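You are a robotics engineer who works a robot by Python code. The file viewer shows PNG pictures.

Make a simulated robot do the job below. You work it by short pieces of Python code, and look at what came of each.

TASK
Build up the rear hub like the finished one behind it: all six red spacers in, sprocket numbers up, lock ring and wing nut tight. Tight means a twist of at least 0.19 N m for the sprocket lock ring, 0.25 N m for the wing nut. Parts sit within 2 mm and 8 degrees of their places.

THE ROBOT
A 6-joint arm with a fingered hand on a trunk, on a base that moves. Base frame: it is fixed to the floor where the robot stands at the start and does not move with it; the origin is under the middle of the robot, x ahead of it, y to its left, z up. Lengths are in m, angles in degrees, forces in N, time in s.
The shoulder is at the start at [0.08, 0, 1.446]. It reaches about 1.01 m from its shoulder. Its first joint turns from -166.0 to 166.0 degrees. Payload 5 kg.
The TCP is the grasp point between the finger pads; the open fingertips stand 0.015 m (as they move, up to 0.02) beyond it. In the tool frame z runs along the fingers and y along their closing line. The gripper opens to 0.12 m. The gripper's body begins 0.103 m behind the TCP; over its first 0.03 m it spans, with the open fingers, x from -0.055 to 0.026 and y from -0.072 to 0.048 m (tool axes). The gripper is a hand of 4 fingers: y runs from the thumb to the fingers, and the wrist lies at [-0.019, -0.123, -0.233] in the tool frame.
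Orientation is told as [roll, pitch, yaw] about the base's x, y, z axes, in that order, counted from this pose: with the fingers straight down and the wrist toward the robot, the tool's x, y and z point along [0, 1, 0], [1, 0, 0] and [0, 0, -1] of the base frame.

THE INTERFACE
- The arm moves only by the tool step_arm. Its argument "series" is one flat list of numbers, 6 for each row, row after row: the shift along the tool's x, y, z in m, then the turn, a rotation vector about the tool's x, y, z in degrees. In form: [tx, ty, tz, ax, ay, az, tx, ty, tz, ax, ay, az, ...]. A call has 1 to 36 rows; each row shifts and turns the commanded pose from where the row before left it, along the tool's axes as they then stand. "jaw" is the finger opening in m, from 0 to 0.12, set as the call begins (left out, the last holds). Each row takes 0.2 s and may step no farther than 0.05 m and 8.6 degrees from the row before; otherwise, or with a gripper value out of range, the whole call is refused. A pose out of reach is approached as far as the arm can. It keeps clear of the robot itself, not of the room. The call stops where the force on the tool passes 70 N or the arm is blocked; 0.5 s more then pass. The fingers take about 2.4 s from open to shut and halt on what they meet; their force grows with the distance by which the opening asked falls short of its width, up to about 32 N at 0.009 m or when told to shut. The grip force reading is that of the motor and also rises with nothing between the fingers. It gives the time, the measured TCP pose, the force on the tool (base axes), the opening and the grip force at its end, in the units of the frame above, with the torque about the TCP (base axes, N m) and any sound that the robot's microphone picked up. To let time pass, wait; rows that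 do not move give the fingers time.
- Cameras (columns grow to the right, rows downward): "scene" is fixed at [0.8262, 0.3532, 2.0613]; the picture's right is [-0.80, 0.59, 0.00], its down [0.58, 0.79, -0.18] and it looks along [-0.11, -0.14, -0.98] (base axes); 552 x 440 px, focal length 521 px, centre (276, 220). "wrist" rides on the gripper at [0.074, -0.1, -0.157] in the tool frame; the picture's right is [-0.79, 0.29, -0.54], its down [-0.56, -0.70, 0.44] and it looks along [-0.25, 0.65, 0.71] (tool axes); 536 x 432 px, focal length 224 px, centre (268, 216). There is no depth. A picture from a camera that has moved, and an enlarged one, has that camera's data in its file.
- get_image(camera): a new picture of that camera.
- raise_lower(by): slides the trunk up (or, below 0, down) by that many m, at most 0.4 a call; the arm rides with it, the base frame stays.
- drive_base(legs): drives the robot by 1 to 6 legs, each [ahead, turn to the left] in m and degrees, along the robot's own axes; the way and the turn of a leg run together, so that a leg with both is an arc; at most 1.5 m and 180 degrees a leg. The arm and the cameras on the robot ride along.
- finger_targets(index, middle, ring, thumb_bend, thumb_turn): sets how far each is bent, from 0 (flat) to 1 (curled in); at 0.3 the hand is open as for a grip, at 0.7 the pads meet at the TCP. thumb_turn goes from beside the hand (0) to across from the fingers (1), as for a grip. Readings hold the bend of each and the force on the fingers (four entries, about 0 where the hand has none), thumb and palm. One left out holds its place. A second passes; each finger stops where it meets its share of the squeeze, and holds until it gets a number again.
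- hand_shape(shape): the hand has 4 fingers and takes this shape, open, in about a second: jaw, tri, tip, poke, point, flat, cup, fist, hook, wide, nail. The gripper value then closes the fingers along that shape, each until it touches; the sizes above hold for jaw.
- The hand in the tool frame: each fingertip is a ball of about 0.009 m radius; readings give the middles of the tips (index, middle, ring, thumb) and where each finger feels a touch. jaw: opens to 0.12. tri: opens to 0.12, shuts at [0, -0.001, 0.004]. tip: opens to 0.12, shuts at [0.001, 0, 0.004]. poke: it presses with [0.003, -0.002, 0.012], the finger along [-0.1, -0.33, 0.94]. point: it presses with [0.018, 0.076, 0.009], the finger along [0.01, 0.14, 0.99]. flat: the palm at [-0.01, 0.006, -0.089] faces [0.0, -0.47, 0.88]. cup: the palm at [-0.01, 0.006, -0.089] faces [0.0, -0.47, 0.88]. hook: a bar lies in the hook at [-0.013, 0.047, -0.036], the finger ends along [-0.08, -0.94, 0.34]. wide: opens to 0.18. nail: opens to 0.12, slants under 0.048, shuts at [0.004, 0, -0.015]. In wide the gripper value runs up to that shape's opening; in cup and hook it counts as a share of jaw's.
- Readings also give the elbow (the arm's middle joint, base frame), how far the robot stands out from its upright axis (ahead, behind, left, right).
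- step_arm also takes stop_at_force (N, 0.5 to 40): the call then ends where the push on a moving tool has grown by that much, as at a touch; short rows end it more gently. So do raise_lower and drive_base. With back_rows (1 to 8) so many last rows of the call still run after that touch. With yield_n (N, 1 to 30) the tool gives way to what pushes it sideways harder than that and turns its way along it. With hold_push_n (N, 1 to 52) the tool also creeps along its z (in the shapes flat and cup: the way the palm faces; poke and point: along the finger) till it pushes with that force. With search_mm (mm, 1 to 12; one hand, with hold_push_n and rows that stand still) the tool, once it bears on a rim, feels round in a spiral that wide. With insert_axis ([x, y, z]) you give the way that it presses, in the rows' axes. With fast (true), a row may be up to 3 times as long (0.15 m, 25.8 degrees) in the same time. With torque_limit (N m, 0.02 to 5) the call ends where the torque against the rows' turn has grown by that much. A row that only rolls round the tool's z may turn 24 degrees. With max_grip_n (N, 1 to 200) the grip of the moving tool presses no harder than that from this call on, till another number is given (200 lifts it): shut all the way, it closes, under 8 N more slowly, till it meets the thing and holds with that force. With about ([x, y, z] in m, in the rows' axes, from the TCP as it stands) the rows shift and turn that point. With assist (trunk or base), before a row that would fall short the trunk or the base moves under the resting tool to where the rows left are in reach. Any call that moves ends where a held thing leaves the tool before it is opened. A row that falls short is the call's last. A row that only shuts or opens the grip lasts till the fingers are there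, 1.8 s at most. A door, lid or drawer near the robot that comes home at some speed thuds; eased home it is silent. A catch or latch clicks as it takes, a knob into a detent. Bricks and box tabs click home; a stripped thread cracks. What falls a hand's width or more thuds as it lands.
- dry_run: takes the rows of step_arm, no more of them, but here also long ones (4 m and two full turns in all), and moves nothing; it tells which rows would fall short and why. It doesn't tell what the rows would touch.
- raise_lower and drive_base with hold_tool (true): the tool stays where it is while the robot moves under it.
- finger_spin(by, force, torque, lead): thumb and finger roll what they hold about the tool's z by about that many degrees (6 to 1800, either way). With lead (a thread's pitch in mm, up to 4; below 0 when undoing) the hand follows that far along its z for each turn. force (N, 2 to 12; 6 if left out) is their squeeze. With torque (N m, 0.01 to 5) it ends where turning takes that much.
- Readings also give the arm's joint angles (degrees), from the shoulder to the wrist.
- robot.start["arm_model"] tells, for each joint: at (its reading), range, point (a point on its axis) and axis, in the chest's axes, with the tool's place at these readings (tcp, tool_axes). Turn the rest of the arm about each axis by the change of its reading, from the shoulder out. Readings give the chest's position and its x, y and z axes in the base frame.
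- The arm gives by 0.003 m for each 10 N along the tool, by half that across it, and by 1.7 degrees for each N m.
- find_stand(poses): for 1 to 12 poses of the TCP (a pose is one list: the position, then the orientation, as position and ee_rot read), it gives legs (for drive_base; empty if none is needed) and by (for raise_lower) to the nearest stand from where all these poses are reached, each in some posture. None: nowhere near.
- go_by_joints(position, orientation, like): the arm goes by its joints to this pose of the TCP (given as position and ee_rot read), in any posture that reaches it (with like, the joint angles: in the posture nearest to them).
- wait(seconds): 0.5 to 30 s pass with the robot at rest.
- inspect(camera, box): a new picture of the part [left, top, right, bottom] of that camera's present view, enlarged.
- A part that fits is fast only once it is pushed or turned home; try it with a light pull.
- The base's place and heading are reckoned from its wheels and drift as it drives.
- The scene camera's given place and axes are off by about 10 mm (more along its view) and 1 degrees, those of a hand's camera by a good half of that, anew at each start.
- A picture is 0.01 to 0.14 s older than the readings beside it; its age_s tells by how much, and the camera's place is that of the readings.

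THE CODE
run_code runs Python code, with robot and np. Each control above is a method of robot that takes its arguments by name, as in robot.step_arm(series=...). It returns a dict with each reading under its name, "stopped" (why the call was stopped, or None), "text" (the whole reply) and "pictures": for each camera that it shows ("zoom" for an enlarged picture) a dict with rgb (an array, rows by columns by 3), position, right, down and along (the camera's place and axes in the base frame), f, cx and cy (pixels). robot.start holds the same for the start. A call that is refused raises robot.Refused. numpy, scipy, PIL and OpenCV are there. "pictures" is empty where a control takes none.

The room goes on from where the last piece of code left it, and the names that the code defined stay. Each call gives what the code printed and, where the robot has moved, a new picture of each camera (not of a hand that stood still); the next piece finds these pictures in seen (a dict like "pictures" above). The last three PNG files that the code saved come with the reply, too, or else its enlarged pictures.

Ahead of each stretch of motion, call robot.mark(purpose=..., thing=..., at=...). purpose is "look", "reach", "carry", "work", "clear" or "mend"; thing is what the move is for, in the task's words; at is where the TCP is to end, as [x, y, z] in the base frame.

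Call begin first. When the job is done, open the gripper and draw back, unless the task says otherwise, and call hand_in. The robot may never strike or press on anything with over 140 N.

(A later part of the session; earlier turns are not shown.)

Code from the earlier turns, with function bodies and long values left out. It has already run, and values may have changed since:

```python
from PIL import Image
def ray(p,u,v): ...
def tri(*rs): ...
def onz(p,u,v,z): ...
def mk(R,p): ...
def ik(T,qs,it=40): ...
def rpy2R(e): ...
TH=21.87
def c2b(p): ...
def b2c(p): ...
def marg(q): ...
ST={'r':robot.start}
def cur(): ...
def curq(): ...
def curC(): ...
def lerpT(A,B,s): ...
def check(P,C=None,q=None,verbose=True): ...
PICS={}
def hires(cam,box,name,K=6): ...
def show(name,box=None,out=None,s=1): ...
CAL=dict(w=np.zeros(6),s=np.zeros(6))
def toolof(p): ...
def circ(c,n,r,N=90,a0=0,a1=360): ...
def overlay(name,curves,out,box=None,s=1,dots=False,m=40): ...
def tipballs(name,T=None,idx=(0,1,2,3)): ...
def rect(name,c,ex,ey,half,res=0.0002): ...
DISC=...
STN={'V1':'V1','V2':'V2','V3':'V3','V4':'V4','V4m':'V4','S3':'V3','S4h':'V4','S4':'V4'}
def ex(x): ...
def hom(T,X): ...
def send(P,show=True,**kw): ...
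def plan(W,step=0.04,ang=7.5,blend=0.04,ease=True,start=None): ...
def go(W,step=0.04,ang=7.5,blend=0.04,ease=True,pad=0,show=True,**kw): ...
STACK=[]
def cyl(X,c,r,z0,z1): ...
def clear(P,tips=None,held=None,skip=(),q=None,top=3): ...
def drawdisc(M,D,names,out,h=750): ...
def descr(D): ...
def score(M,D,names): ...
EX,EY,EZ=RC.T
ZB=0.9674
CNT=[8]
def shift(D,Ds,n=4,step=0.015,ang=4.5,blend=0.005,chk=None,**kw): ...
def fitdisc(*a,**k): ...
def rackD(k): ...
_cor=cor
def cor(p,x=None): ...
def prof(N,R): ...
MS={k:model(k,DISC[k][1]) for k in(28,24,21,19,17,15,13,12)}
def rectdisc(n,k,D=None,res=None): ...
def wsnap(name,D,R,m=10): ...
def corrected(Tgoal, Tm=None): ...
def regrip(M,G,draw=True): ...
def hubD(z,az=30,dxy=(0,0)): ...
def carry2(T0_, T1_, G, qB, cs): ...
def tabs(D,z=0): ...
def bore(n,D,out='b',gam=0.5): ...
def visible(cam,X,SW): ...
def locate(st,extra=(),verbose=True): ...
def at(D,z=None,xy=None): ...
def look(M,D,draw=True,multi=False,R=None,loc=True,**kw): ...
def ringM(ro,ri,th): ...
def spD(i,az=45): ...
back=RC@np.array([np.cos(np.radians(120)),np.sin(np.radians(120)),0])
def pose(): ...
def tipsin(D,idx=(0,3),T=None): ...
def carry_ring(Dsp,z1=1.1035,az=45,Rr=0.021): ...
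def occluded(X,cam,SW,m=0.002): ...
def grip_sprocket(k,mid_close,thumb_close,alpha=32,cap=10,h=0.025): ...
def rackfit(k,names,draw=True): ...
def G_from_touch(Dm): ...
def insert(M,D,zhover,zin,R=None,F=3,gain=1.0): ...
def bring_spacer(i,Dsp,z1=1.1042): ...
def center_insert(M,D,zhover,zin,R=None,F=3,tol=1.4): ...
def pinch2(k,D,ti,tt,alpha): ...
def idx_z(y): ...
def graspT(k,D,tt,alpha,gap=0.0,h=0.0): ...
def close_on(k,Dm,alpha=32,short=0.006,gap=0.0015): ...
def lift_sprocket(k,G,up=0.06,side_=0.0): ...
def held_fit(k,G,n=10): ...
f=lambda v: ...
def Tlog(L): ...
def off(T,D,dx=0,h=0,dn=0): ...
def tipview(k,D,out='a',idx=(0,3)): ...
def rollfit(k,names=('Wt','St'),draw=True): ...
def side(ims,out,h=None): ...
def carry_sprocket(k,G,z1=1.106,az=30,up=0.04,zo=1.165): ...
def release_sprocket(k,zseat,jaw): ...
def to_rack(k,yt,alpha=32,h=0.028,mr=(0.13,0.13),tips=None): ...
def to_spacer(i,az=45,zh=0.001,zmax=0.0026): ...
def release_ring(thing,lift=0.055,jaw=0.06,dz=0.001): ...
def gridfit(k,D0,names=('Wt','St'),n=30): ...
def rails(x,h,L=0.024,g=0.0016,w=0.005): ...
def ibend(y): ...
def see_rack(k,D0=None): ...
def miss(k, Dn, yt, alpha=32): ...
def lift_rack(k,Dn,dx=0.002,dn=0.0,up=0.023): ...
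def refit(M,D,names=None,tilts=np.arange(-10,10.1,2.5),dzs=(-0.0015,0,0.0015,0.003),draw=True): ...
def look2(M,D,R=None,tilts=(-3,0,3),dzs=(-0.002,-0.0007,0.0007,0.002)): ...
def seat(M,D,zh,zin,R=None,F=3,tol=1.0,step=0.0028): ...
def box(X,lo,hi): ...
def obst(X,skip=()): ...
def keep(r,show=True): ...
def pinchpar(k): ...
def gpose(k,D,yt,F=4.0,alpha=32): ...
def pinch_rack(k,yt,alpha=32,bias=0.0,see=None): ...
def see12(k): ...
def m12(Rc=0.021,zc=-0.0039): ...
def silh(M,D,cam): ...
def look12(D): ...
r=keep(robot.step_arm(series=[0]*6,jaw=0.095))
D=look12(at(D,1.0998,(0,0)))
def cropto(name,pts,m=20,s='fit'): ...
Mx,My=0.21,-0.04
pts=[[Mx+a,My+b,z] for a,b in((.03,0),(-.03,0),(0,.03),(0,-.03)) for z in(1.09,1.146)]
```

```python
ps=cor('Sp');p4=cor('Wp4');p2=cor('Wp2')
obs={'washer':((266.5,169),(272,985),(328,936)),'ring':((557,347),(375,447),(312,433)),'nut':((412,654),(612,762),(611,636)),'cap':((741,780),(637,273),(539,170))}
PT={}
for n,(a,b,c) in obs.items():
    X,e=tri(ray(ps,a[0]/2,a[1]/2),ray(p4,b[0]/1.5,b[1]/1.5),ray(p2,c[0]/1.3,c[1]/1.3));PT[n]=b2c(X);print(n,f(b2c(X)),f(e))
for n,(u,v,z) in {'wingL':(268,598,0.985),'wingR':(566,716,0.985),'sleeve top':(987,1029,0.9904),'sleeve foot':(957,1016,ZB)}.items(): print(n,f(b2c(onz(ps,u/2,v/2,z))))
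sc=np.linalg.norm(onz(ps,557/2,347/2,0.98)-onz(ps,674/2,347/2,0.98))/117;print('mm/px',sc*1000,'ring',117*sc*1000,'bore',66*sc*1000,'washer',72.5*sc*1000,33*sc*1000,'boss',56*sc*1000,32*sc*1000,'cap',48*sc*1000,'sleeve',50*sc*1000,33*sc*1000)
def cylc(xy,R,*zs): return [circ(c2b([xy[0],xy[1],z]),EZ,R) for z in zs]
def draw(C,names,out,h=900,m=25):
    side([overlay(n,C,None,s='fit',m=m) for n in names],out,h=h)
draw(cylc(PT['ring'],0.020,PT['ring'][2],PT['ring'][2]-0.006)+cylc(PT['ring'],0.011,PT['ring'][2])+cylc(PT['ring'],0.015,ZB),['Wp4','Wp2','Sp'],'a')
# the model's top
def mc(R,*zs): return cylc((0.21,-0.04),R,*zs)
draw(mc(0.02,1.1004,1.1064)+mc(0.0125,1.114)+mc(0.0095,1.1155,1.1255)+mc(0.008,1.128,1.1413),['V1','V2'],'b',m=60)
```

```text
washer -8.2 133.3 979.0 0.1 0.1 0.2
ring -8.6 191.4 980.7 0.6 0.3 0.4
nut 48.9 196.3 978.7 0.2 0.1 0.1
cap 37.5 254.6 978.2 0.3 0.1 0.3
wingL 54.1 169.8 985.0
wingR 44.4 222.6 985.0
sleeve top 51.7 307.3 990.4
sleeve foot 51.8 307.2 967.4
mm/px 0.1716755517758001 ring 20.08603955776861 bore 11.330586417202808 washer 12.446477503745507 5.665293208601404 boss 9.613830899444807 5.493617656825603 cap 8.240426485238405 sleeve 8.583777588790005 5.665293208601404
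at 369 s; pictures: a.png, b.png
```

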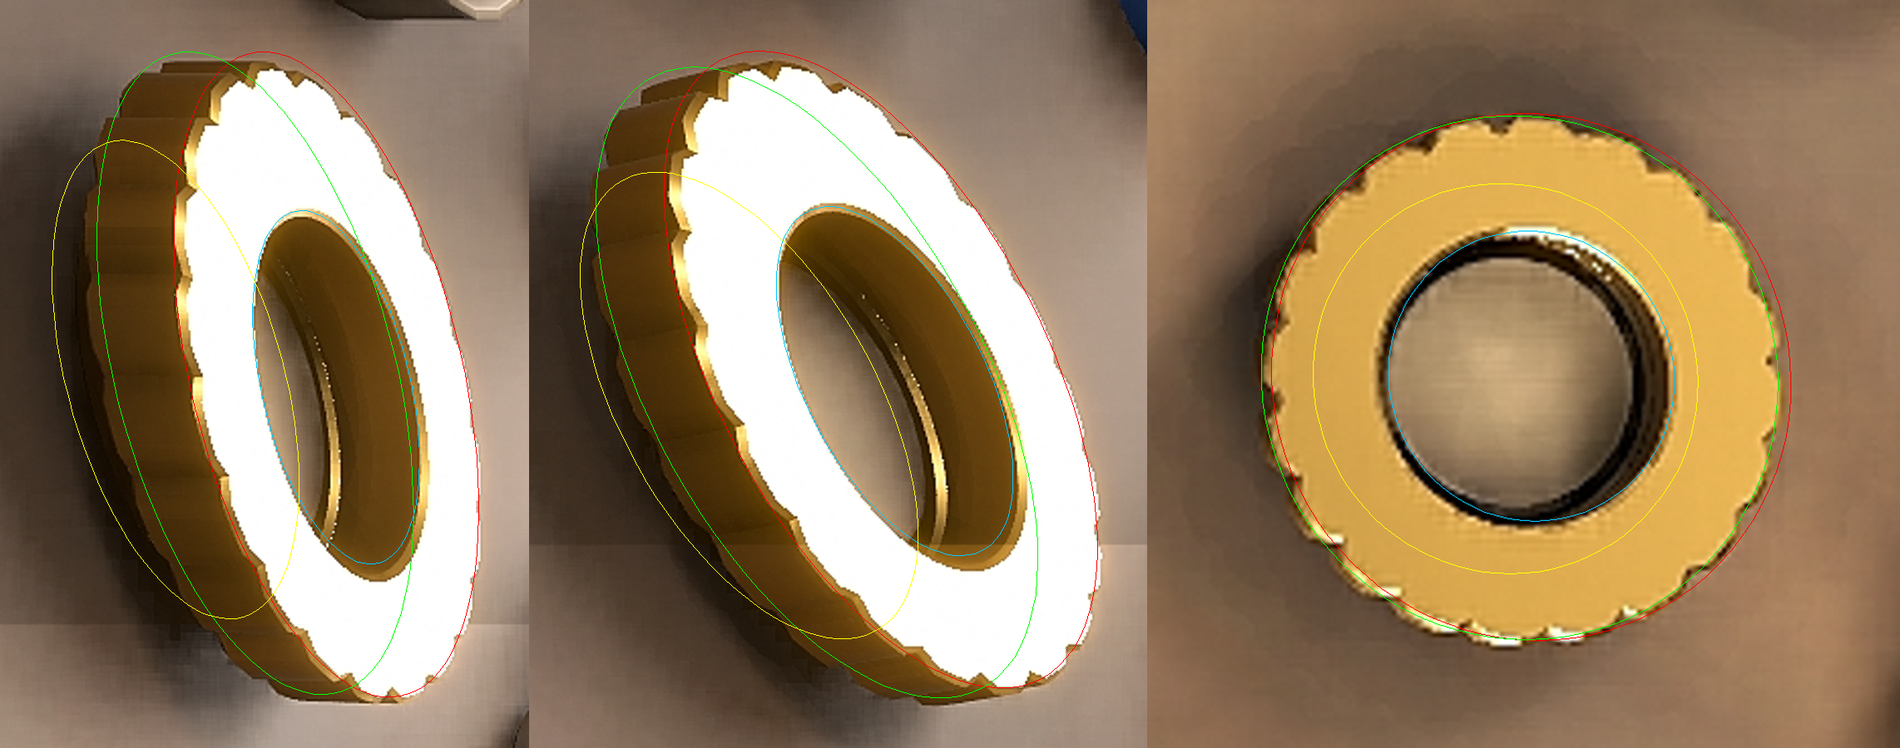

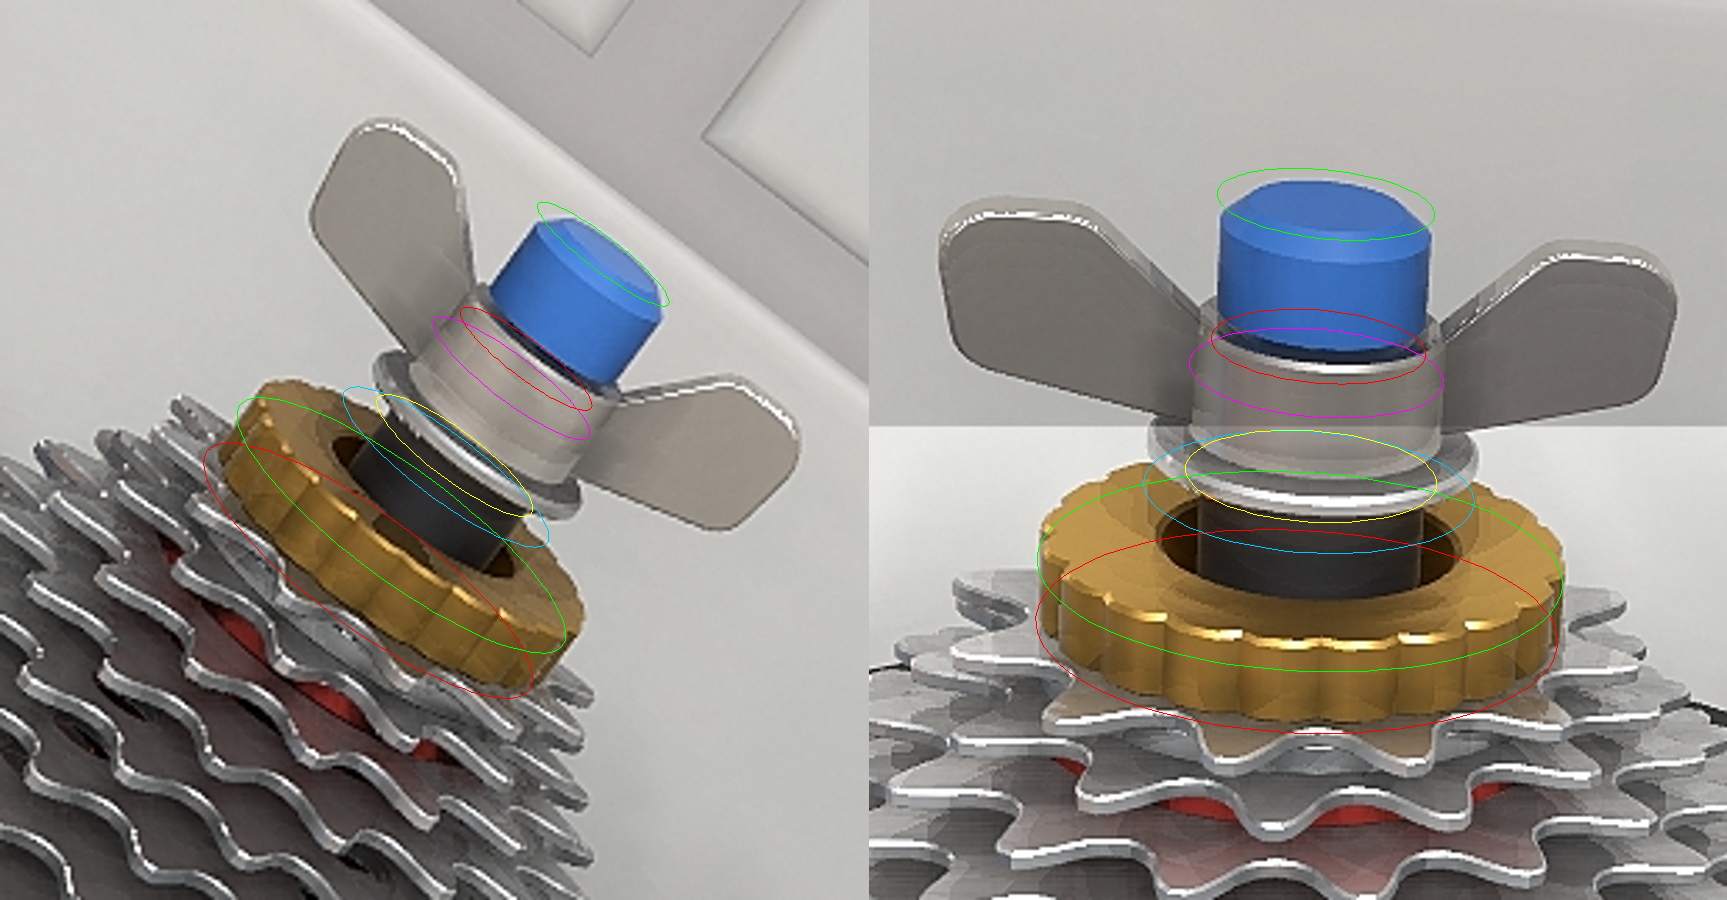

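```python
PT['ring']=np.array([-0.0083,0.1909,0.9807])
def vert(xyz,yaw): return mk(rpy2R([0,0,yaw]),c2b(xyz))
C=curC();Ci=np.linalg.inv(C);print('q now',curq().round(0))
for nm,p in(('ring',[-0.0083,0.191,0.985]),('hub',[0,0,1.113])):
    q=curq()
    for yaw in(60,45,30,15,0,-15,-30,-45,-60,-90):
        q,e=ik(Ci@vert(p,yaw),q);print(nm,yaw,q.round(0),round(e,4),round(marg(q)))
# pitch of the axle's thread from a side view
n='W%d'%CNT[0];n='W54';p=cor(n);d=p['position']-c2b([0,0,1.11]);d[2]=0;d/=np.linalg.norm(d);s=np.cross(EZ,d)
for n in ['W%d'%i for i in range(CNT[0]-12,CNT[0]+1)]:
    if n in PICS: print(n,PICS[n]['rgb'].shape,end='; ')
hires('wrist',[255,255,305,305],'Wa');p=cor('Wa');d=p['position']-c2b([0,0,1.11]);d[2]=0;d/=np.linalg.norm(d);s=np.cross(EZ,d)
Image.fromarray(rect('Wa',c2b([0,0,1.112]),s,EZ,0.012,0.00003)).save('a.png')
```

```text
q now [-50.   2. 113. -49. -64. -17.]
ring 60 [-42.  13.  95.  11. -73. -18.] 0.0 42
ring 45 [-46.  12.  97.  -1. -72.   1.] 0.0 43
ring 30 [-50.  12.  97. -13. -74.  20.] 0.0 41
ring 15 [-54.  13.  95. -23. -79.  38.] 0.0 36
ring 0 [-57.  16.  91. -30. -85.  54.] 0.0 30
ring -15 [-59.  20.  85. -35. -93.  68.] 0.0 22
ring -30 [ -60.   25.   78.  -38. -100.   82.] 0.0 15
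ring -45 [ -60.   30.   69.  -37. -106.   97.] 0.0 9
ring -60 [ -60.   35.   60.  -34. -111.  111.] 0.0 4
ring -90 [ -56.   48.   36.  -22. -114.  143.] 0.0 1
hub 60 [-18.  18. 112.  24. -99. -31.] 0.0 16
hub 45 [-21.  15. 116.  14. -96. -18.] 0.0 19
hub 30 [-26.  14. 118.   3. -95.  -3.] 0.0 20
hub 15 [-30.  13. 118.  -9. -96.  11.] 0.0 19
hub 0 [-34.  14. 117. -20. -99.  25.] 0.0 16
hub -15 [ -38.   17.  114.  -30. -104.   39.] 0.0 11
hub -30 [ -41.   20.  109.  -37. -110.   52.] 0.0 5
hub -45 [ -42.   23.  103.  -42. -116.   64.] 0.0 -1
hub -60 [ -42.   27.   96.  -45. -123.   77.] 0.0 -8
hub -90 [ -40.   35.   82.  -41. -135.  105.] 0.0 -20
W63 (564, 486, 3); W64 (612, 378, 3); W65 (618, 390, 3); W66 (606, 396, 3); W67 (606, 390, 3); W68 (588, 468, 3); W69 (588, 372, 3); W70 (594, 396, 3); W71 (600, 390, 3); W72 (606, 396, 3); W73 (606, 396, 3); W74 (606, 396, 3); W75 (606, 402, 3);
at 369 s; pictures: a.png
```

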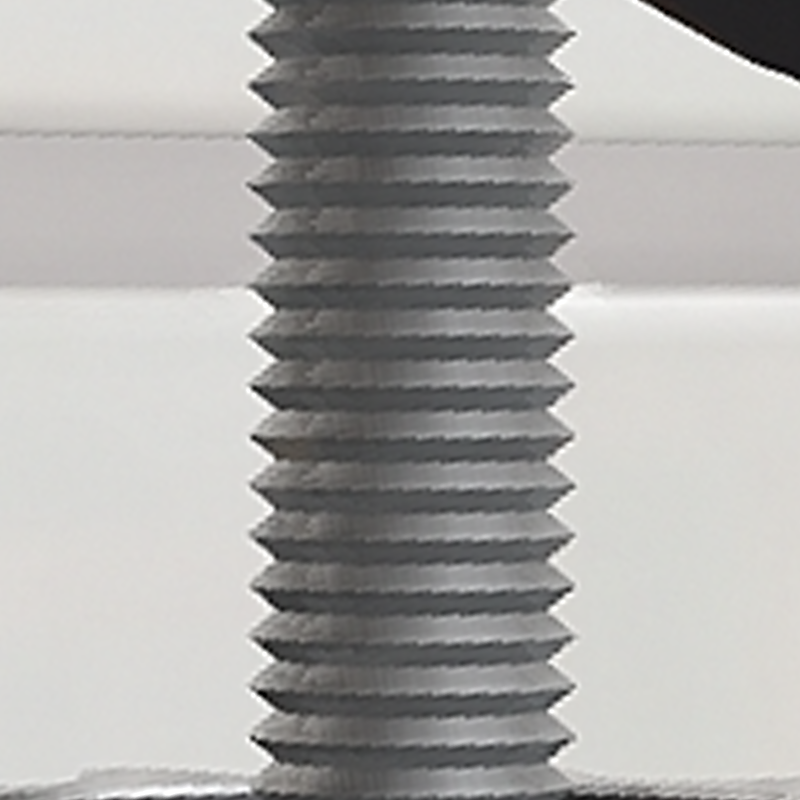

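```python
_obst2=obst
PARTS={'washer':((-0.0082,0.1333),0.0125,0.979),'ring':((-0.0083,0.1909),0.020,0.9807),'nut':((0.0489,0.1963),0.0096,0.9787),'cap':((0.0375,0.2546),0.0082,0.9782),'sleeve':((0.0517,0.3073),0.0085,0.9905)}
def obst(X,skip=()):
    D=_obst2(X,skip)
    for n,(c,R,z) in PARTS.items(): D[n]=cyl(X,c,R,0.96,z)
    if 'nut' in PARTS: D['wings']=np.min([cyl(X,np.array([0.0541,0.1698])*(1-s)+np.array([0.0444,0.2226])*s,0.002,0.96,0.988) for s in np.linspace(0,1,15)],axis=0)
    D['pegs']=np.min([cyl(X,c,0.019,0.96,0.982) for c in((-0.068,0.133),(-0.068,0.191),(-0.068,0.249),(-0.068,0.307),(-0.008,0.249),(-0.008,0.307))]+[cyl(X,(0.052,0.1335),0.0045,0.96,0.974)],axis=0)
    return {k:v for k,v in D.items() if k not in skip}
YR=TH+45 if TH>5 else np.degrees(TH)+45;print('yaw',YR)
Tg=vert([-0.0083,0.1909,0.9848],YR);Th=Tg.copy();Th[2,3]+=0.04
A=ST['cmd'].copy();A[:3,3]+=0.03*EZ+0.008*back;B=lerpT(A,Th,0.15);B[:3,3]=A[:3,3]+0.055*back+0.012*EZ
C1=lerpT(B,Th,0.8);C1[2,3]=1.10
P=plan([A,B,C1,Th],step=0.028,ang=7.5,blend=0.025);check(P);clear(P,top=5)
clear([Tg],[[0.002,0.037,0.005],[-0.013,-0.008,-0.06],[-0.033,-0.008,-0.06],[0,-0.037,0.004]],top=6)
```

```text
yaw 67.88141265617942
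rows 13 margin 25 err 0.0 maxdq 8.1 end q [-41.  16.  99.  16. -81. -25.]
clear: [(('hand', 'st9'), 12.9, 0), (('hand', 'st8'), 14.0, 0), (('hand', 'st6'), 14.9, 0), (('hand', 'st5'), 17.3, 0), (('hand', 'st4'), 21.0, 0)]
clear: [(('hand', 'table'), 3.3, 0), (('hand', 'ring'), 7.9, 0), (('hand', 'pegs'), 10.4, 0), (('hand', 'wings'), 15.2, 0), (('hand', 'washer'), 19.5, 0), (('hand', 'nut'), 20.7, 0)]
at 369 s; pictures: none, as the robot has not moved
```

```python
robot.mark(purpose='reach',thing='lock ring',at=[float(x) for x in Tg[:3,3]])
r=send(P)
if not r['stopped']:
    r=keep(robot.hand_shape(shape='tip'));print(r['fingertips'],r['bend'])
    hires('wrist',[200,140,440,370],'Wh',K=4);show('Wh',out='a')
```

```text
t 372.3 pos [0.689, 0.4292, 1.0244] cart [-0.0068  0.1914  1.0244] rot [0.0, -0.3, 67.8] F [-0.8, 0.2, -0.4] T [-0.01, -0.01, -0.01] w 0.0954 ff [0.0, 0.0, 0.0, 0.0, 0.1, 0.1]  
   err mm [ 1.5  0.5 -0.4] deg [ 0.21 -0.21 -0.08]
t 373.2 pos [0.689, 0.4289, 1.0247] cart [-0.0069  0.1911  1.0247] rot [0.0, -0.4, 67.8] F [0.4, 0.5, -0.7] T [0.01, 0.04, 0.04] w 0.1128 ff [0.0, 0.0, 0.1, 0.0, 0.0, 0.1]  
[[0.0011, 0.0675, 0.0036], [-0.0107, -0.0042, -0.0501], [-0.033, -0.0083, -0.0619], [-0.001, -0.0691, 0.0022]] [0.31, 0.9, 0.93, 0.33, 0.98]
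at 374 s; pictures: scene, wrist, a.png
```

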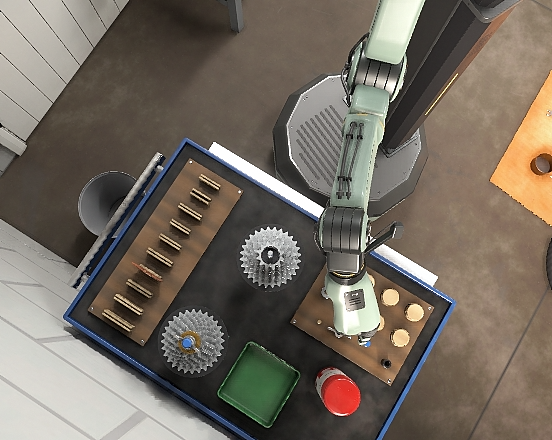

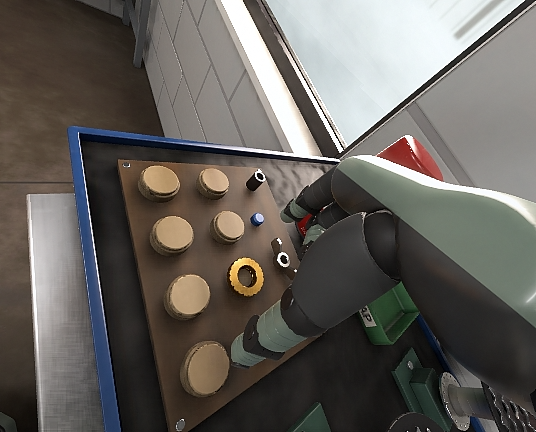

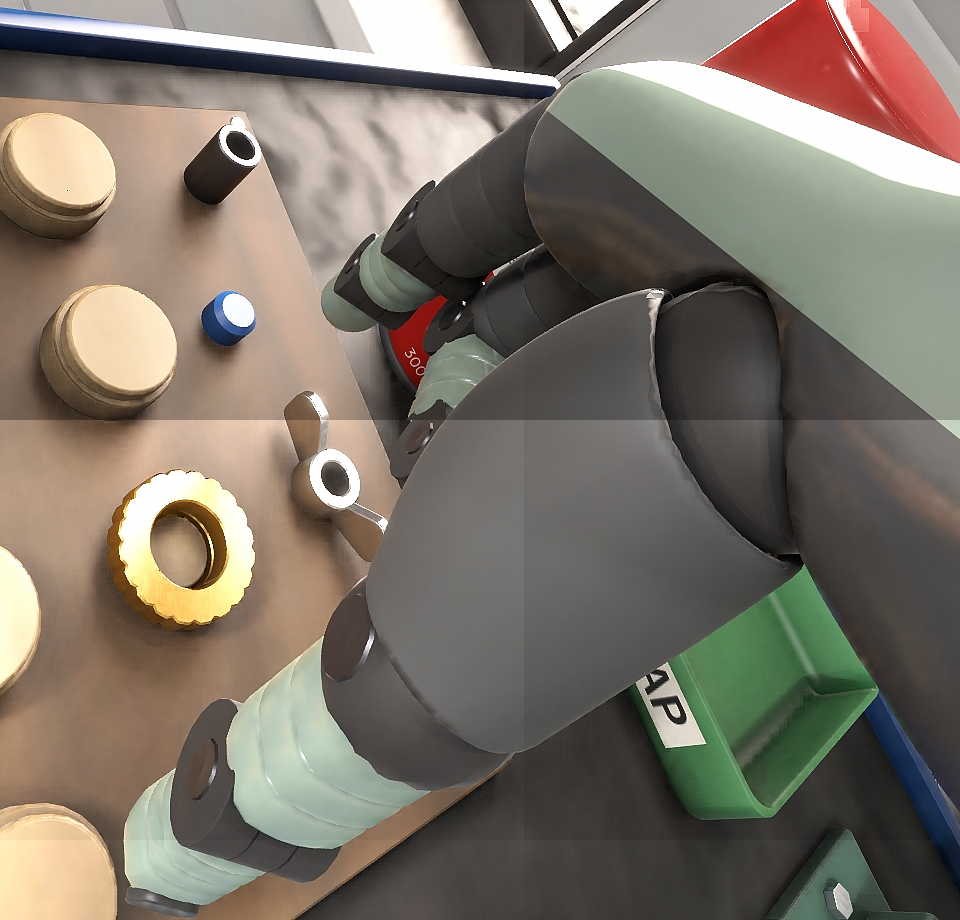

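```python
p=_cor(PICS['Wh']);Ti=np.linalg.inv(toolof('Wh'))
for nm,(u,v) in {'DIP':(420,437),'PIP':(455,318),'DIP low':(392,465),'idxDIP':(352,272)}.items():
    o,d=ray(p,u,v);o=hom(Ti,o);d=Ti[:3,:3]@d
    print(nm,[f(o+d*(x-o[0])/d[0]) for x in(-0.005,-0.002,0.011)])
MLR=dict(ringM(0.0198,0.011,0.007));MLR['R']=0.020
t=np.linspace(0,2*np.pi,120,endpoint=False);H=np.c_[np.cos(t),np.sin(t)]
MLR=dict(P=np.vstack([H*0.0197,H*0.0112]),n=np.vstack([H,-H]),th=0.007,R=0.020,N=0,hole=np.r_[np.zeros(120,bool),np.ones(120,bool)],zlo=np.r_[np.full(120,-0.0035),np.full(120,0.0035)],zhi=np.full(240,0.0035),use=lambda P,n,c,fac,el:np.ones(len(P),bool))
Dr=hubD(0.9772,45,(-0.0083,0.1909));wsnap('Wg',Dr,0.024,10);locate('Wg');STN['Wg']='Wg'
D=fitdisc(MLR,Dr,['Wg'],ws=(8,5,3),wsig=1e-5,prior=[.002,.002,.0003,.005,.005,1e-5]);drawdisc(MLR,D,['Wg'],'a',h=700)
```

```text
DIP ['-5.0 8.1 -33.8', '-2.0 4.2 -38.3', '11.0 -12.5 -57.5']
PIP ['-5.0 40.4 -36.7', '-2.0 35.4 -41.1', '11.0 13.7 -59.8']
DIP low ['-5.0 4.0 -26.2', '-2.0 0.3 -30.9', '11.0 -15.8 -51.3']
idxDIP ['-5.0 97.0 22.8', '-2.0 89.9 16.4', '11.0 59.6 -11.5']
locate ['b2'] res 0.3 d mm [ 0.77 -0.46 -0.11]
at [ -8.23 191.07 977.22] tilt [0.18 0.11] az 45.00 inl [(240, 0.77)] woff [0. 0. 0.] bias [ 0.    0.   -0.12  0.04]
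at 377 s; pictures: a.png
```

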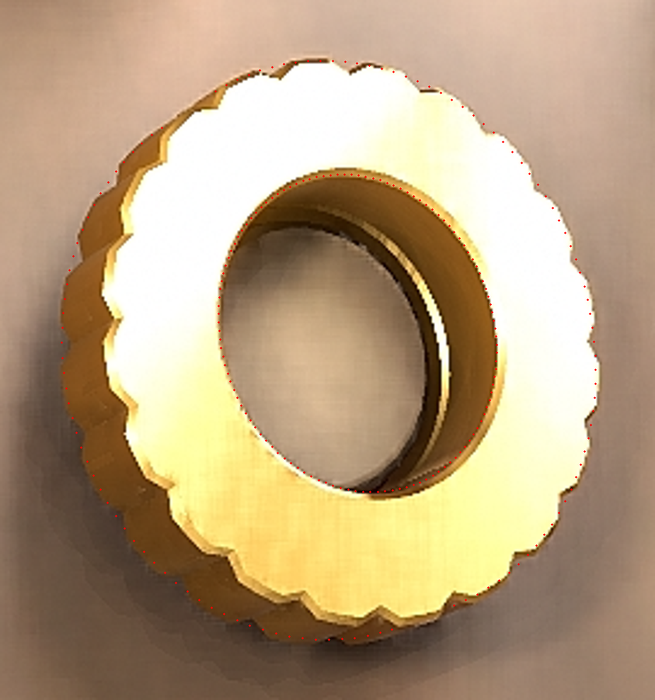

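```python
Dr=hubD(0.9772,45,(-0.0083,0.1910))
Tg=vert([-0.0083,0.1910,0.9853],YR);Tm=lerpT(CAL['TT']['Wg'],pose(),0.5)
r=go(corrected(Tg,Tm),step=0.006,stop_at_force=3,jaw=0.055);tipsin(Dr,T=pose());print(r['fingertips'])
if not r['stopped']:
    r=keep(robot.step_arm(series=[0]*6,jaw=0.030,max_grip_n=9));tipsin(Dr,T=pose());print(r['fingertips'],r.get('mean force'))
hires('wrist',[220,200,340,340],'Wh');overlay('Wh',tipballs('Wh',idx=(0,3)),'a',box=(0,0,720,840),s=1.2,dots=True);None
```

```text
t 381.2 pos [0.6864, 0.4301, 0.985] cart [-0.0089  0.1932  0.985 ] rot [0.0, -0.3, 67.8] F [0.3, -0.3, 0.3] T [0.0, 0.02, 0.02] w 0.0519 ff [0.0, 0.0, 0.0, 0.1, 0.1, 0.0]  
   err mm [0.7 0.2 0.3] deg [ 0.21 -0.21 -0.08]
tips [[35.9, 0.6, 3.2], [-37.7, 1.3, 5.1]] touch [] grip 0.1
[[-0.0002, 0.036, 0.0051], [-0.0111, -0.0042, -0.056], [-0.033, -0.0076, -0.0651], [0.0004, -0.0376, 0.003]]
t 382.3 pos [0.6864, 0.4302, 0.9847] cart [-0.0088  0.1933  0.9847] rot [0.0, -0.4, 67.8] F [0.0, -0.9, 0.1] T [-0.01, 0.02, 0.03] w 0.036 ff [7.3, 0.0, 0.0, 0.0, 7.3, 0.0]  
tips [[25.4, 0.1, 2.8], [-27.4, 1.5, 4.4]] touch [[20.0, 1.4, 2.8], [-20.0, 1.0, 5.5]] grip 9.2
[[-0.0007, 0.0254, 0.0053], [-0.0115, -0.0038, -0.0614], [-0.0334, -0.008, -0.0711], [0.0006, -0.0274, 0.0035]] [-0.08, -0.01, -0.15]
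at 382 s; pictures: scene, wrist, a.png
```

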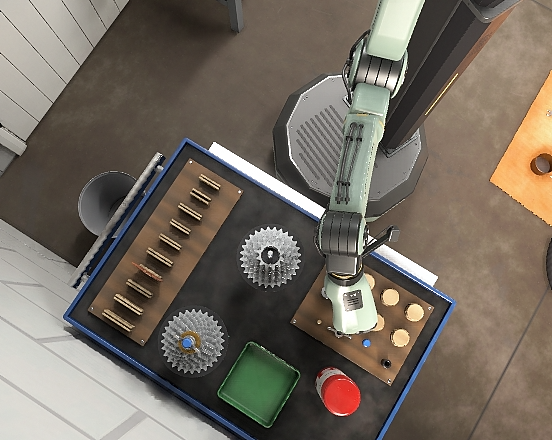

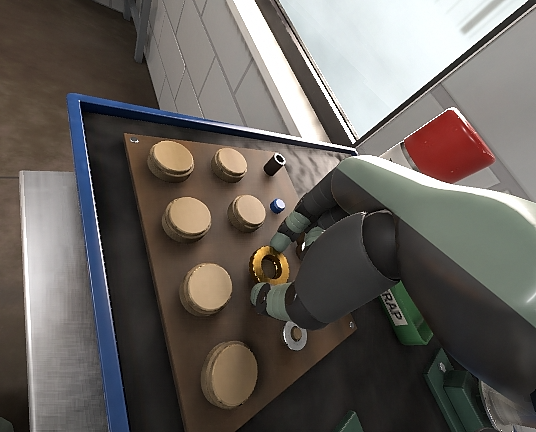

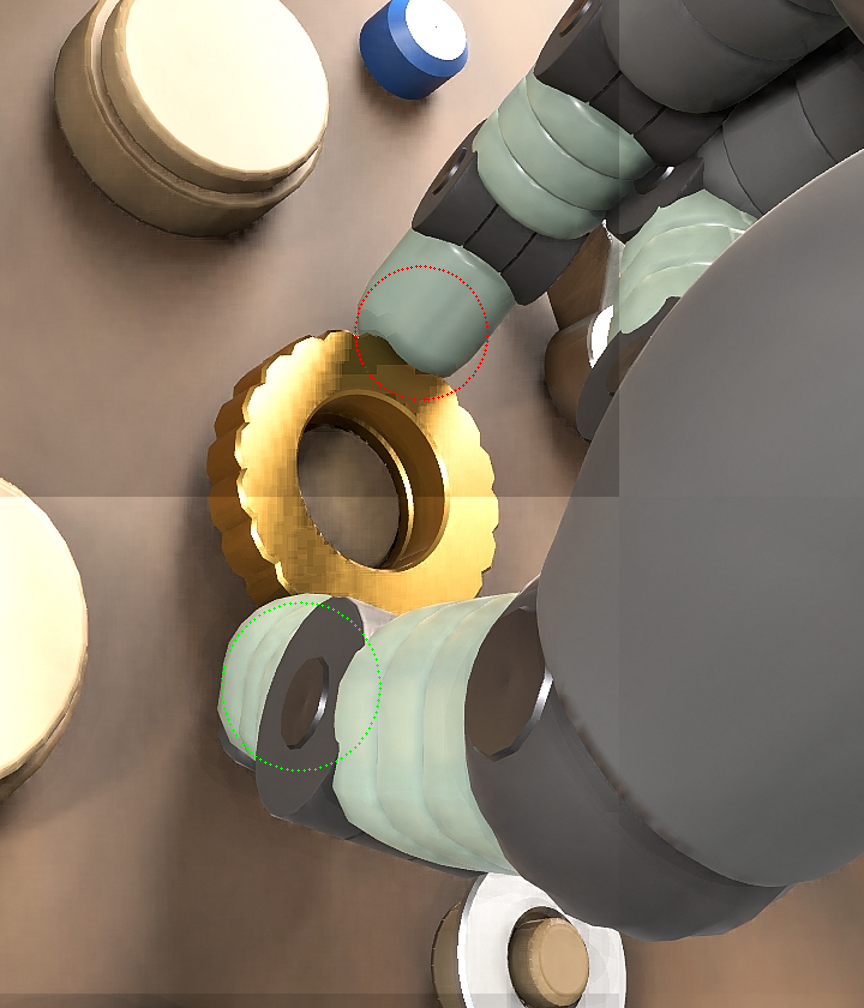

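```python
def inhand(M,G,name='Wg',R=None,prior=[.002,.002,.0015,.05,.05,1e-5],ws=(10,6,4,3),out='a',extra=()):
    p=dict(robot.get_image(camera='wrist')['pictures']['wrist']);T=toolof(p);wsnap(name,T@G,(R or M['R'])+0.008,14);STN.pop(name,None);CAL['TT'].pop(name,None);T=toolof(name)
    D=fitdisc(M,T@G,[name],ws=ws,wsig=1e-5,prior=prior,verbose=False,extra=extra);G2=np.linalg.inv(T)@D
    print('in tool: centre',f(G2[:3,3]),'axis',G2[:3,2].round(3))
    if out: drawdisc(M,D,[name],out,h=700)
    return G2
G=inhand(MLR,np.linalg.inv(pose())@Dr,out=None,prior=[.001,.001,.0007,.005,.005,1e-5])
YH=30
def holdT(G,z,yaw,xy=(0,0)):
    T=vert([xy[0],xy[1],z],yaw);T[:3,3]-=T[:3,:3]@G[:3,3];return T
A=ST['cmd'].copy();A[2,3]+=0.012
B=ST['cmd'].copy();B[2,3]+=0.12
M1=lerpT(B,holdT(G,1.175,YH),0.6);M1[2,3]=1.185
P=plan(A,step=0.006,ease=False)+plan([B,M1,holdT(G,1.175,YH),holdT(G,1.156,YH)],step=0.03,blend=0.03,start=A)
check(P);PARTS.pop('ring');clear(P[2:],held=hom(G,np.vstack([circ([0,0,0],[0,0,1],0.02),circ([0,0,-0.0098],[0,0,1],0.015)])),top=4)
robot.mark(purpose='carry',thing='lock ring',at=[float(x) for x in holdT(G,1.109,YH)[:3,3]])
r=send(P);print(r['fingertips'],r['touch'])
G=inhand(MLR,G);T=locate('Wg');STN['Wg']='Wg';print(descr(T@G))
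```

```text
in tool: centre -0.1 0.9 7.8 axis [ 0.     0.005 -1.   ]
rows 15 margin 9 err 0.0 maxdq 4.4 end q [ -26.   18.  122.    3. -103.   -3.]
clear: [(('held', 'axle'), 11.2, 12), (('hand', 'axle'), 18.5, 12), (('held', 'pegs'), 22.3, 0), (('hand', 'pegs'), 22.4, 0)]
t 385.7 pos [0.7695, 0.2537, 1.1647] cart [-0.0009 -0.0016  1.1647] rot [0.1, -0.2, 30.3] F [-0.1, 0.3, -0.8] T [-0.01, -0.07, 0.01] w 0.0357 ff [7.3, 0.0, 0.0, 0.0, 7.4, 0.0]  
   err mm [ 0.  -1.6  0.9] deg [ 0.12 -0.19  0.3 ]
[[-0.0007, 0.0254, 0.0053], [-0.0112, -0.0021, -0.0696], [-0.0328, -0.0044, -0.0777], [0.0006, -0.0274, 0.0035]] [[0.0007, 0.0202, 0.0049], None, None, [-0.0002, -0.0205, 0.0033]]
in tool: centre -0.0 0.9 7.6 axis [ 0.001  0.001 -1.   ]
locate ['b1', 'b3', 'b4', 'mL'] res 0.3 d mm [ 0.24 -0.17  0.23]
at [  -0.53   -1.2  1156.79] tilt [-0.22 -0.02] az 7.37
at 386 s; pictures: scene, wrist, a.png
```

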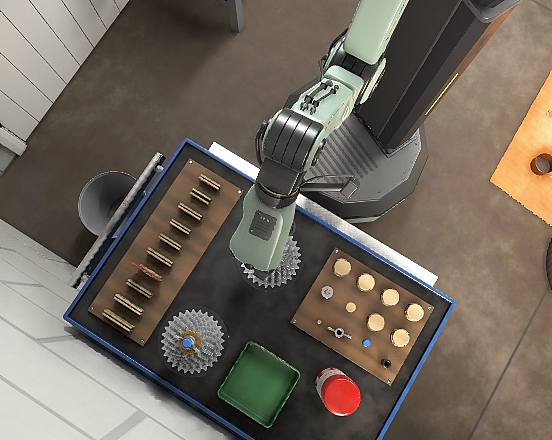

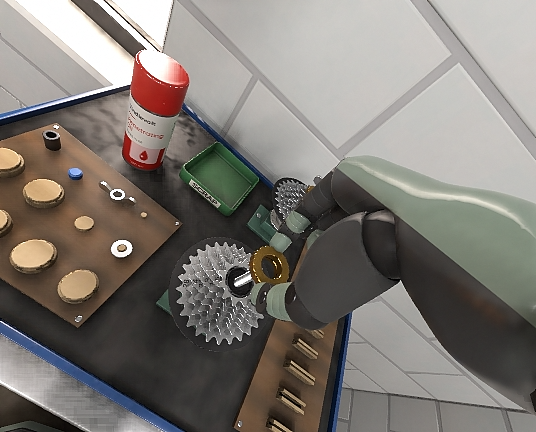

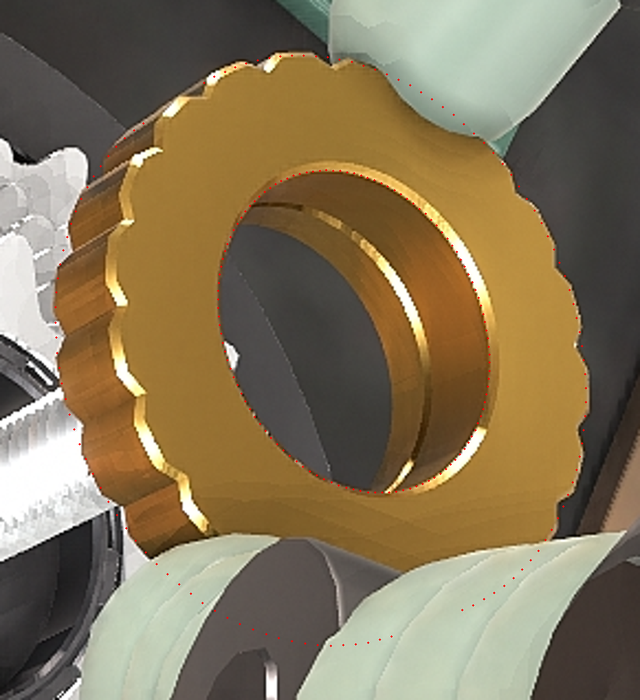

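```python
D=T@G
D=shift(D,[at(D,1.146,(0,0)),at(D,1.1135,(0,0))],step=0.014)
def ringlook(M,G,extra_curves=(),R=0.035):
    G=inhand(M,G,out=None,R=R,prior=[.001,.001,.0007,.02,.02,1e-5],ws=(7,4,3));T=locate('Wg');STN['Wg']='Wg';D=T@G;print(descr(D))
    P_,_=silh(M,D,cor('Wg'));C=[hom(D,P_)]
    for kk,z,az in((15,1.0905,30.4),(19,1.0814,29.9)):
        E=hubD(z,az);Q,_=silh(MS[kk],E,cor('Wg'));C.append(hom(E,Q[~MS[kk]['hole']]))
    C.append(circ(c2b([0,0,1.1391]),EZ,0.0045))
    im=overlay('Wg',C+list(extra_curves),None,s='fit',dots=True,m=0);side([im],'a',h=1000);return D,G
D,G=ringlook(MLR,G)
```

```text
t 386.9 pos [0.771, 0.2556, 1.1197] cart [ 0.0012 -0.0005  1.1197] rot [0.0, -0.2, 29.8] F [-0.2, 0.1, -0.3] T [-0.01, 0.01, 0.02] w 0.0357 ff [7.3, 0.0, 0.0, 0.0, 7.3, 0.0]  
   err mm [ 1.6 -1.7 -0.8] deg [ 0.02 -0.2  -0.2 ]
in tool: centre -0.0 0.9 7.5 axis [ 0.004  0.007 -1.   ]
locate ['b1', 'b3', 'b4', 'mL'] res 0.3 d mm [-0.04  1.   -0.2 ]
at [   1.59   -0.98 1113.04] tilt [0.34 0.38] az 6.97
at 387 s; pictures: scene, wrist, a.png
```

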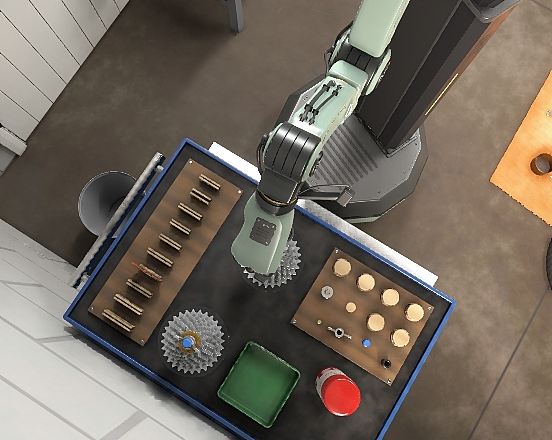

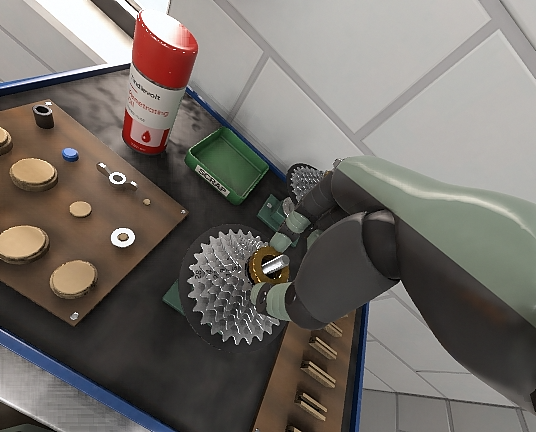

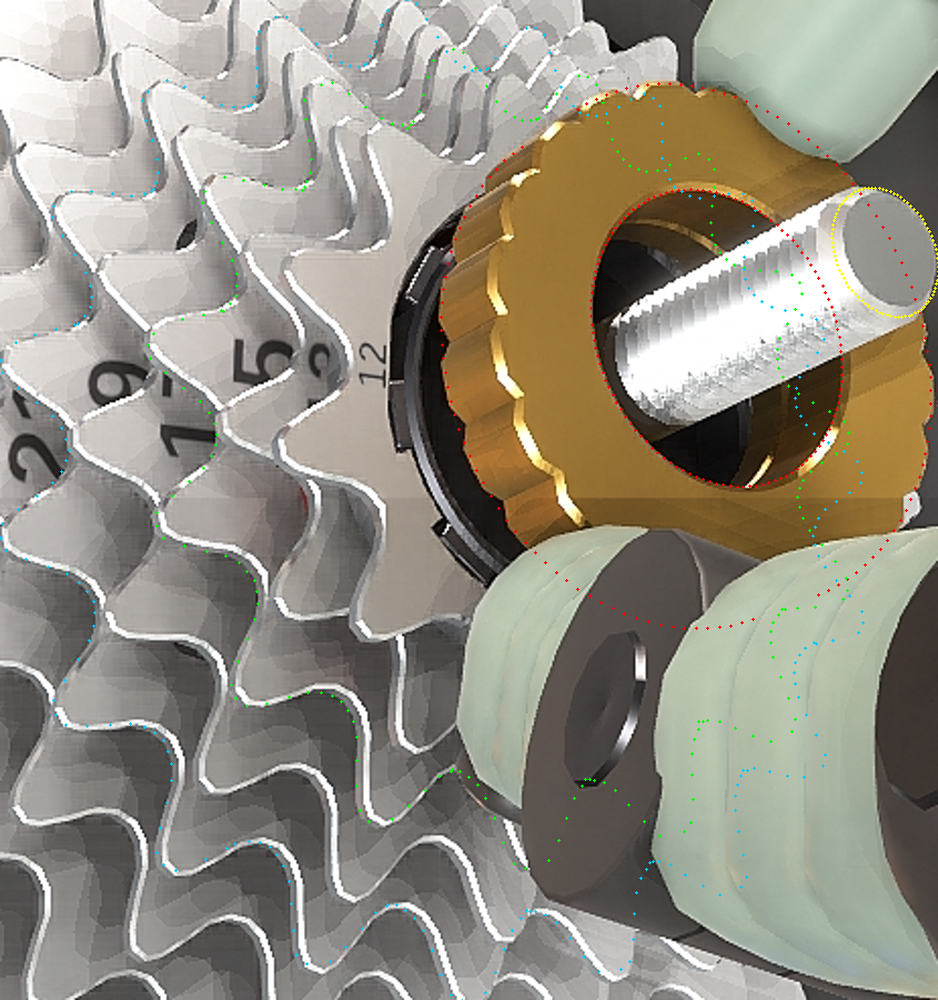

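```python
D=shift(D,at(D,1.1118,(0.0002,-0.0001)),step=0.003,ang=1,stop_at_force=3);D,G=ringlook(MLR,G)
if np.hypot(*b2c(D[:3,3])[:2])<0.001:
    D=shift(D,[at(D,1.1105,(0,0)),at(D,1.106,(0,0))],step=0.0015,ang=1,blend=0.0003,stop_at_force=3);print(ST['r']['fingertips'],ST['r']['touch']);D,G=ringlook(MLR,G)
```

```text
t 387.6 pos [0.7674, 0.2562, 1.1194] cart [-0.0019  0.0015  1.1194] rot [0.0, -0.3, 29.8] F [-0.3, 0.0, -0.1] T [0.02, 0.0, -0.02] w 0.0357 ff [7.5, 0.0, 0.0, 0.1, 7.3, 0.1]  
   err mm [-0.1 -0.6  0.2] deg [ 0.04 -0.3  -0.2 ]
in tool: centre -0.0 0.7 7.3 axis [ 0.008  0.014 -1.   ]
locate ['b1', 'b3', 'b4', 'mL'] res 0.4 d mm [0.02 1.26 0.02]
at [  -0.53    0.15 1112.29] tilt [0.59 0.59] az 6.94
t 389.2 pos [0.7689, 0.2579, 1.1167] cart [0.0002 0.0025 1.1167] rot [0.0, -0.3, 29.8] F [0.5, 0.7, 1.8] T [0.02, -0.01, 0.01] w 0.0354 ff [8.1, 0.0, 0.1, 0.0, 7.7, 0.0] STOP stopped in row 6: the force on the tool changed by as much as was asked; the commanded pose now lies on the row's line, as far along as the tool got
[[-0.0007, 0.0254, 0.0053], [-0.0112, -0.0021, -0.0696], [-0.0328, -0.0044, -0.0777], [0.0006, -0.0274, 0.0035]] [[0.0002, 0.0194, 0.0056], None, None, [0.0001, -0.0206, 0.0034]]
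in tool: centre -0.1 0.7 6.9 axis [ 0.011  0.017 -1.   ]
locate ['b1', 'b3', 'b4', 'mL'] res 0.7 d mm [ 0.36 -0.48  0.65]
at [  -0.87    0.05 1109.69] tilt [0.55 0.7 ] az 6.94
at 389 s; pictures: scene, wrist, a.png
```

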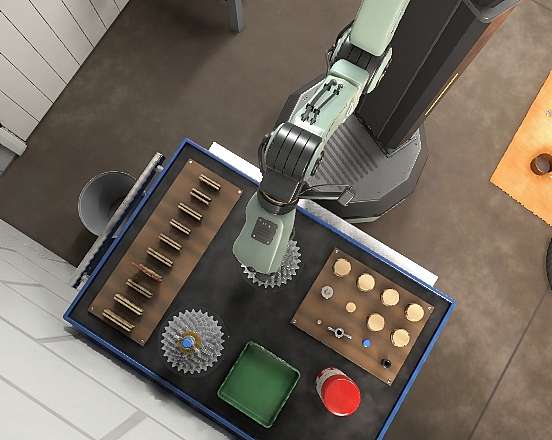

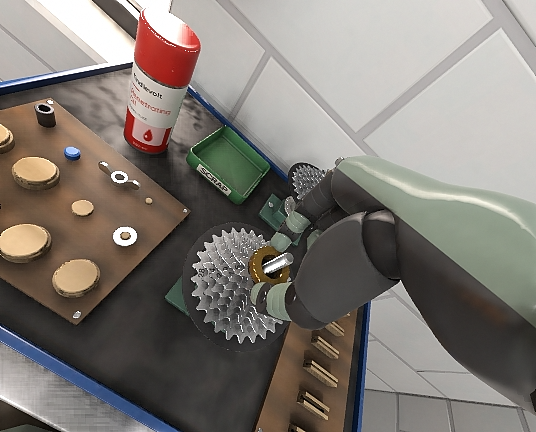

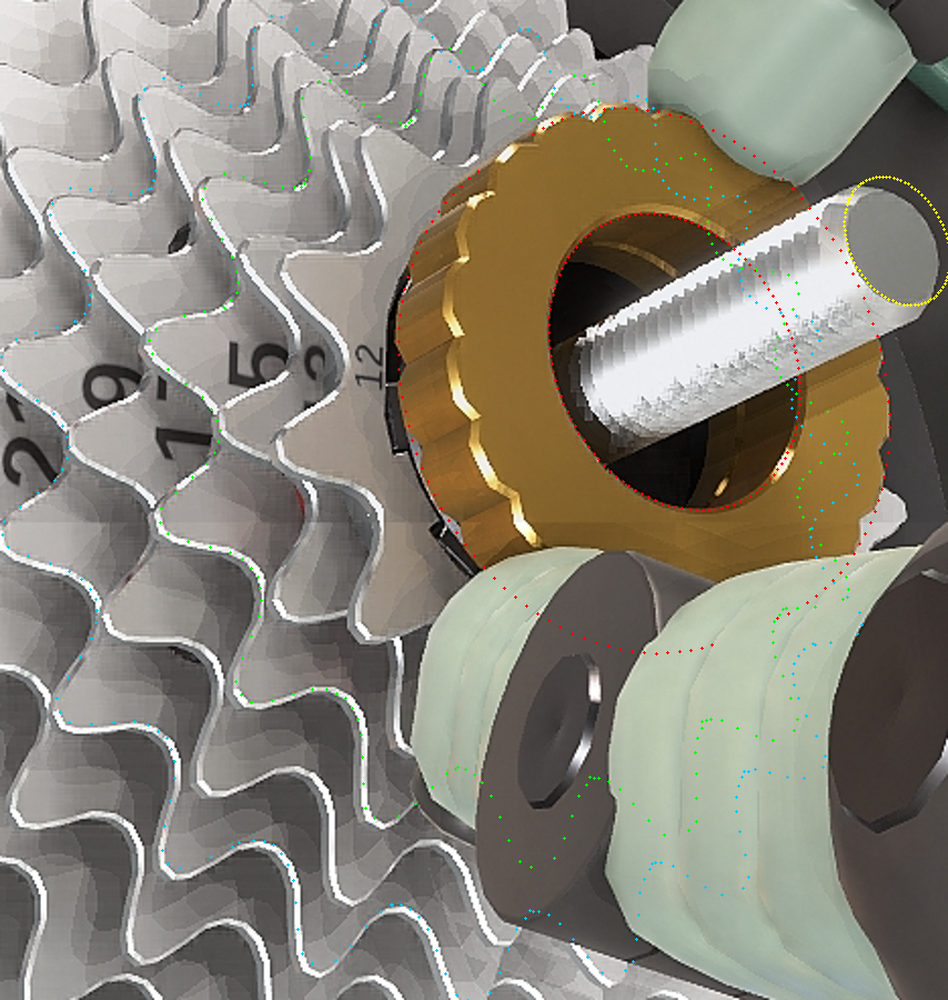

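```python
G0=mk(G[:3,:3],[0,0.0009,0.0076]);PICS['Wr0']=PICS['Wg'];CAL['TT']['Wr0']=CAL['TT']['Wg'];STN['Wr0']='Wr0'
robot.mark(purpose='work',thing='lock ring',at=[float(x) for x in ST['cmd'][:3,3]-0.005*EZ])
r=keep(robot.finger_spin(by=360,force=6,torque=0.15,lead=1.0));ST['cmd']=cur();print(r['text'])
def ringz(M,z,R=0.035,free=0.0004):
    # the ring on the hub's axis: its height from the wrist picture
    wsnap('Wg',hubD(z),R+0.008,14);CAL['TT'].pop('Wg',None);STN.pop('Wg',None);locate('Wg');STN['Wg']='Wg'
    E=max((hubD(z+dz) for dz in np.arange(-0.004,0.0031,0.0005)),key=lambda E:score(M,E,['Wg']))
    D=fitdisc(M,E,['Wg'],ws=(6,4,3),wsig=1e-5,prior=[free,free,.002,.02,.02,1e-5])
    P_,_=silh(M,D,cor('Wg'));C=[hom(D,P_)]
    for kk,zz,az in((15,1.0905,30.4),(19,1.0814,29.9)):
        E=hubD(zz,az);Q,_=silh(MS[kk],E,cor('Wg'));C.append(hom(E,Q[~MS[kk]['hole']]))
    C.append(circ(c2b([0,0,1.1391]),EZ,0.0045));side([overlay('Wg',C,None,s='fit',dots=True,m=0)],'a',h=900);return D
D=ringz(MLR,1.108)
```

```text
t 409.8 pos [0.7688, 0.2555, 1.1162] cart [-0.0008  0.0003  1.1162] rot [0.0, -0.3, 29.8] F [-0.1, 0.1, 0.3] T [0.0, -0.01, -0.03] w 0.0388 ff [0.1, 0.0, 0.0, 0.0, 0.0, 0.0]  
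   > fingers rolled: 359.0
clock: 409.8
position: [0.7688, 0.2555, 1.1162]
ee_rot: [0.0, -0.3, 29.8]
ft_force: [-0.1, 0.1, 0.3]
ft_torque: [0.0, -0.01, -0.03]
width: 0.0388
gripper_force: 0.1
shape: tip
bend: [0.56, 0.95, 0.97, 0.61, 1.0]
finger forces: [0.1, 0.0, 0.0, 0.0, 0.0, 0.0]
fingertips: [[0.0102, 0.0288, 0.0046], [-0.0112, -0.0036, -0.0598], [-0.0333, -0.0065, -0.0699], [-0.0102, -0.029, 0.0042]]
joint angles: [-25.8, 13.4, 0.0, 118.7, 2.6, -94.9, -3.1]
elbow: [0.4197, 0.0581, 1.1496]
trunk travel left (down, up): [-0.815, 0.025]
robot x, y, heading: [0.2238, 0.0005, -0.1]
stands out: [0.611, 0.296, 0.338, 0.338]
chest position: [0.2201, 0.0003, 1.5357]
chest axes: [[1.0, -0.0029, 0.0], [0.0029, 1.0, -0.0001], [0.0, 0.0001, 1.0]]
fingers rolled: 359.0
strokes: 10
locate ['b1', 'b3', 'b4', 'mL'] res 0.4 d mm [ 0.19  0.82 -0.09]
at [  -0.12   -0.04 1108.3 ] tilt [-0.09  0.19] az 30.00 inl [(170, 0.86)] woff [-0. -0.  0.] bias [ 0.   -0.    0.02  0.17]
at 410 s; pictures: scene, wrist, a.png
```

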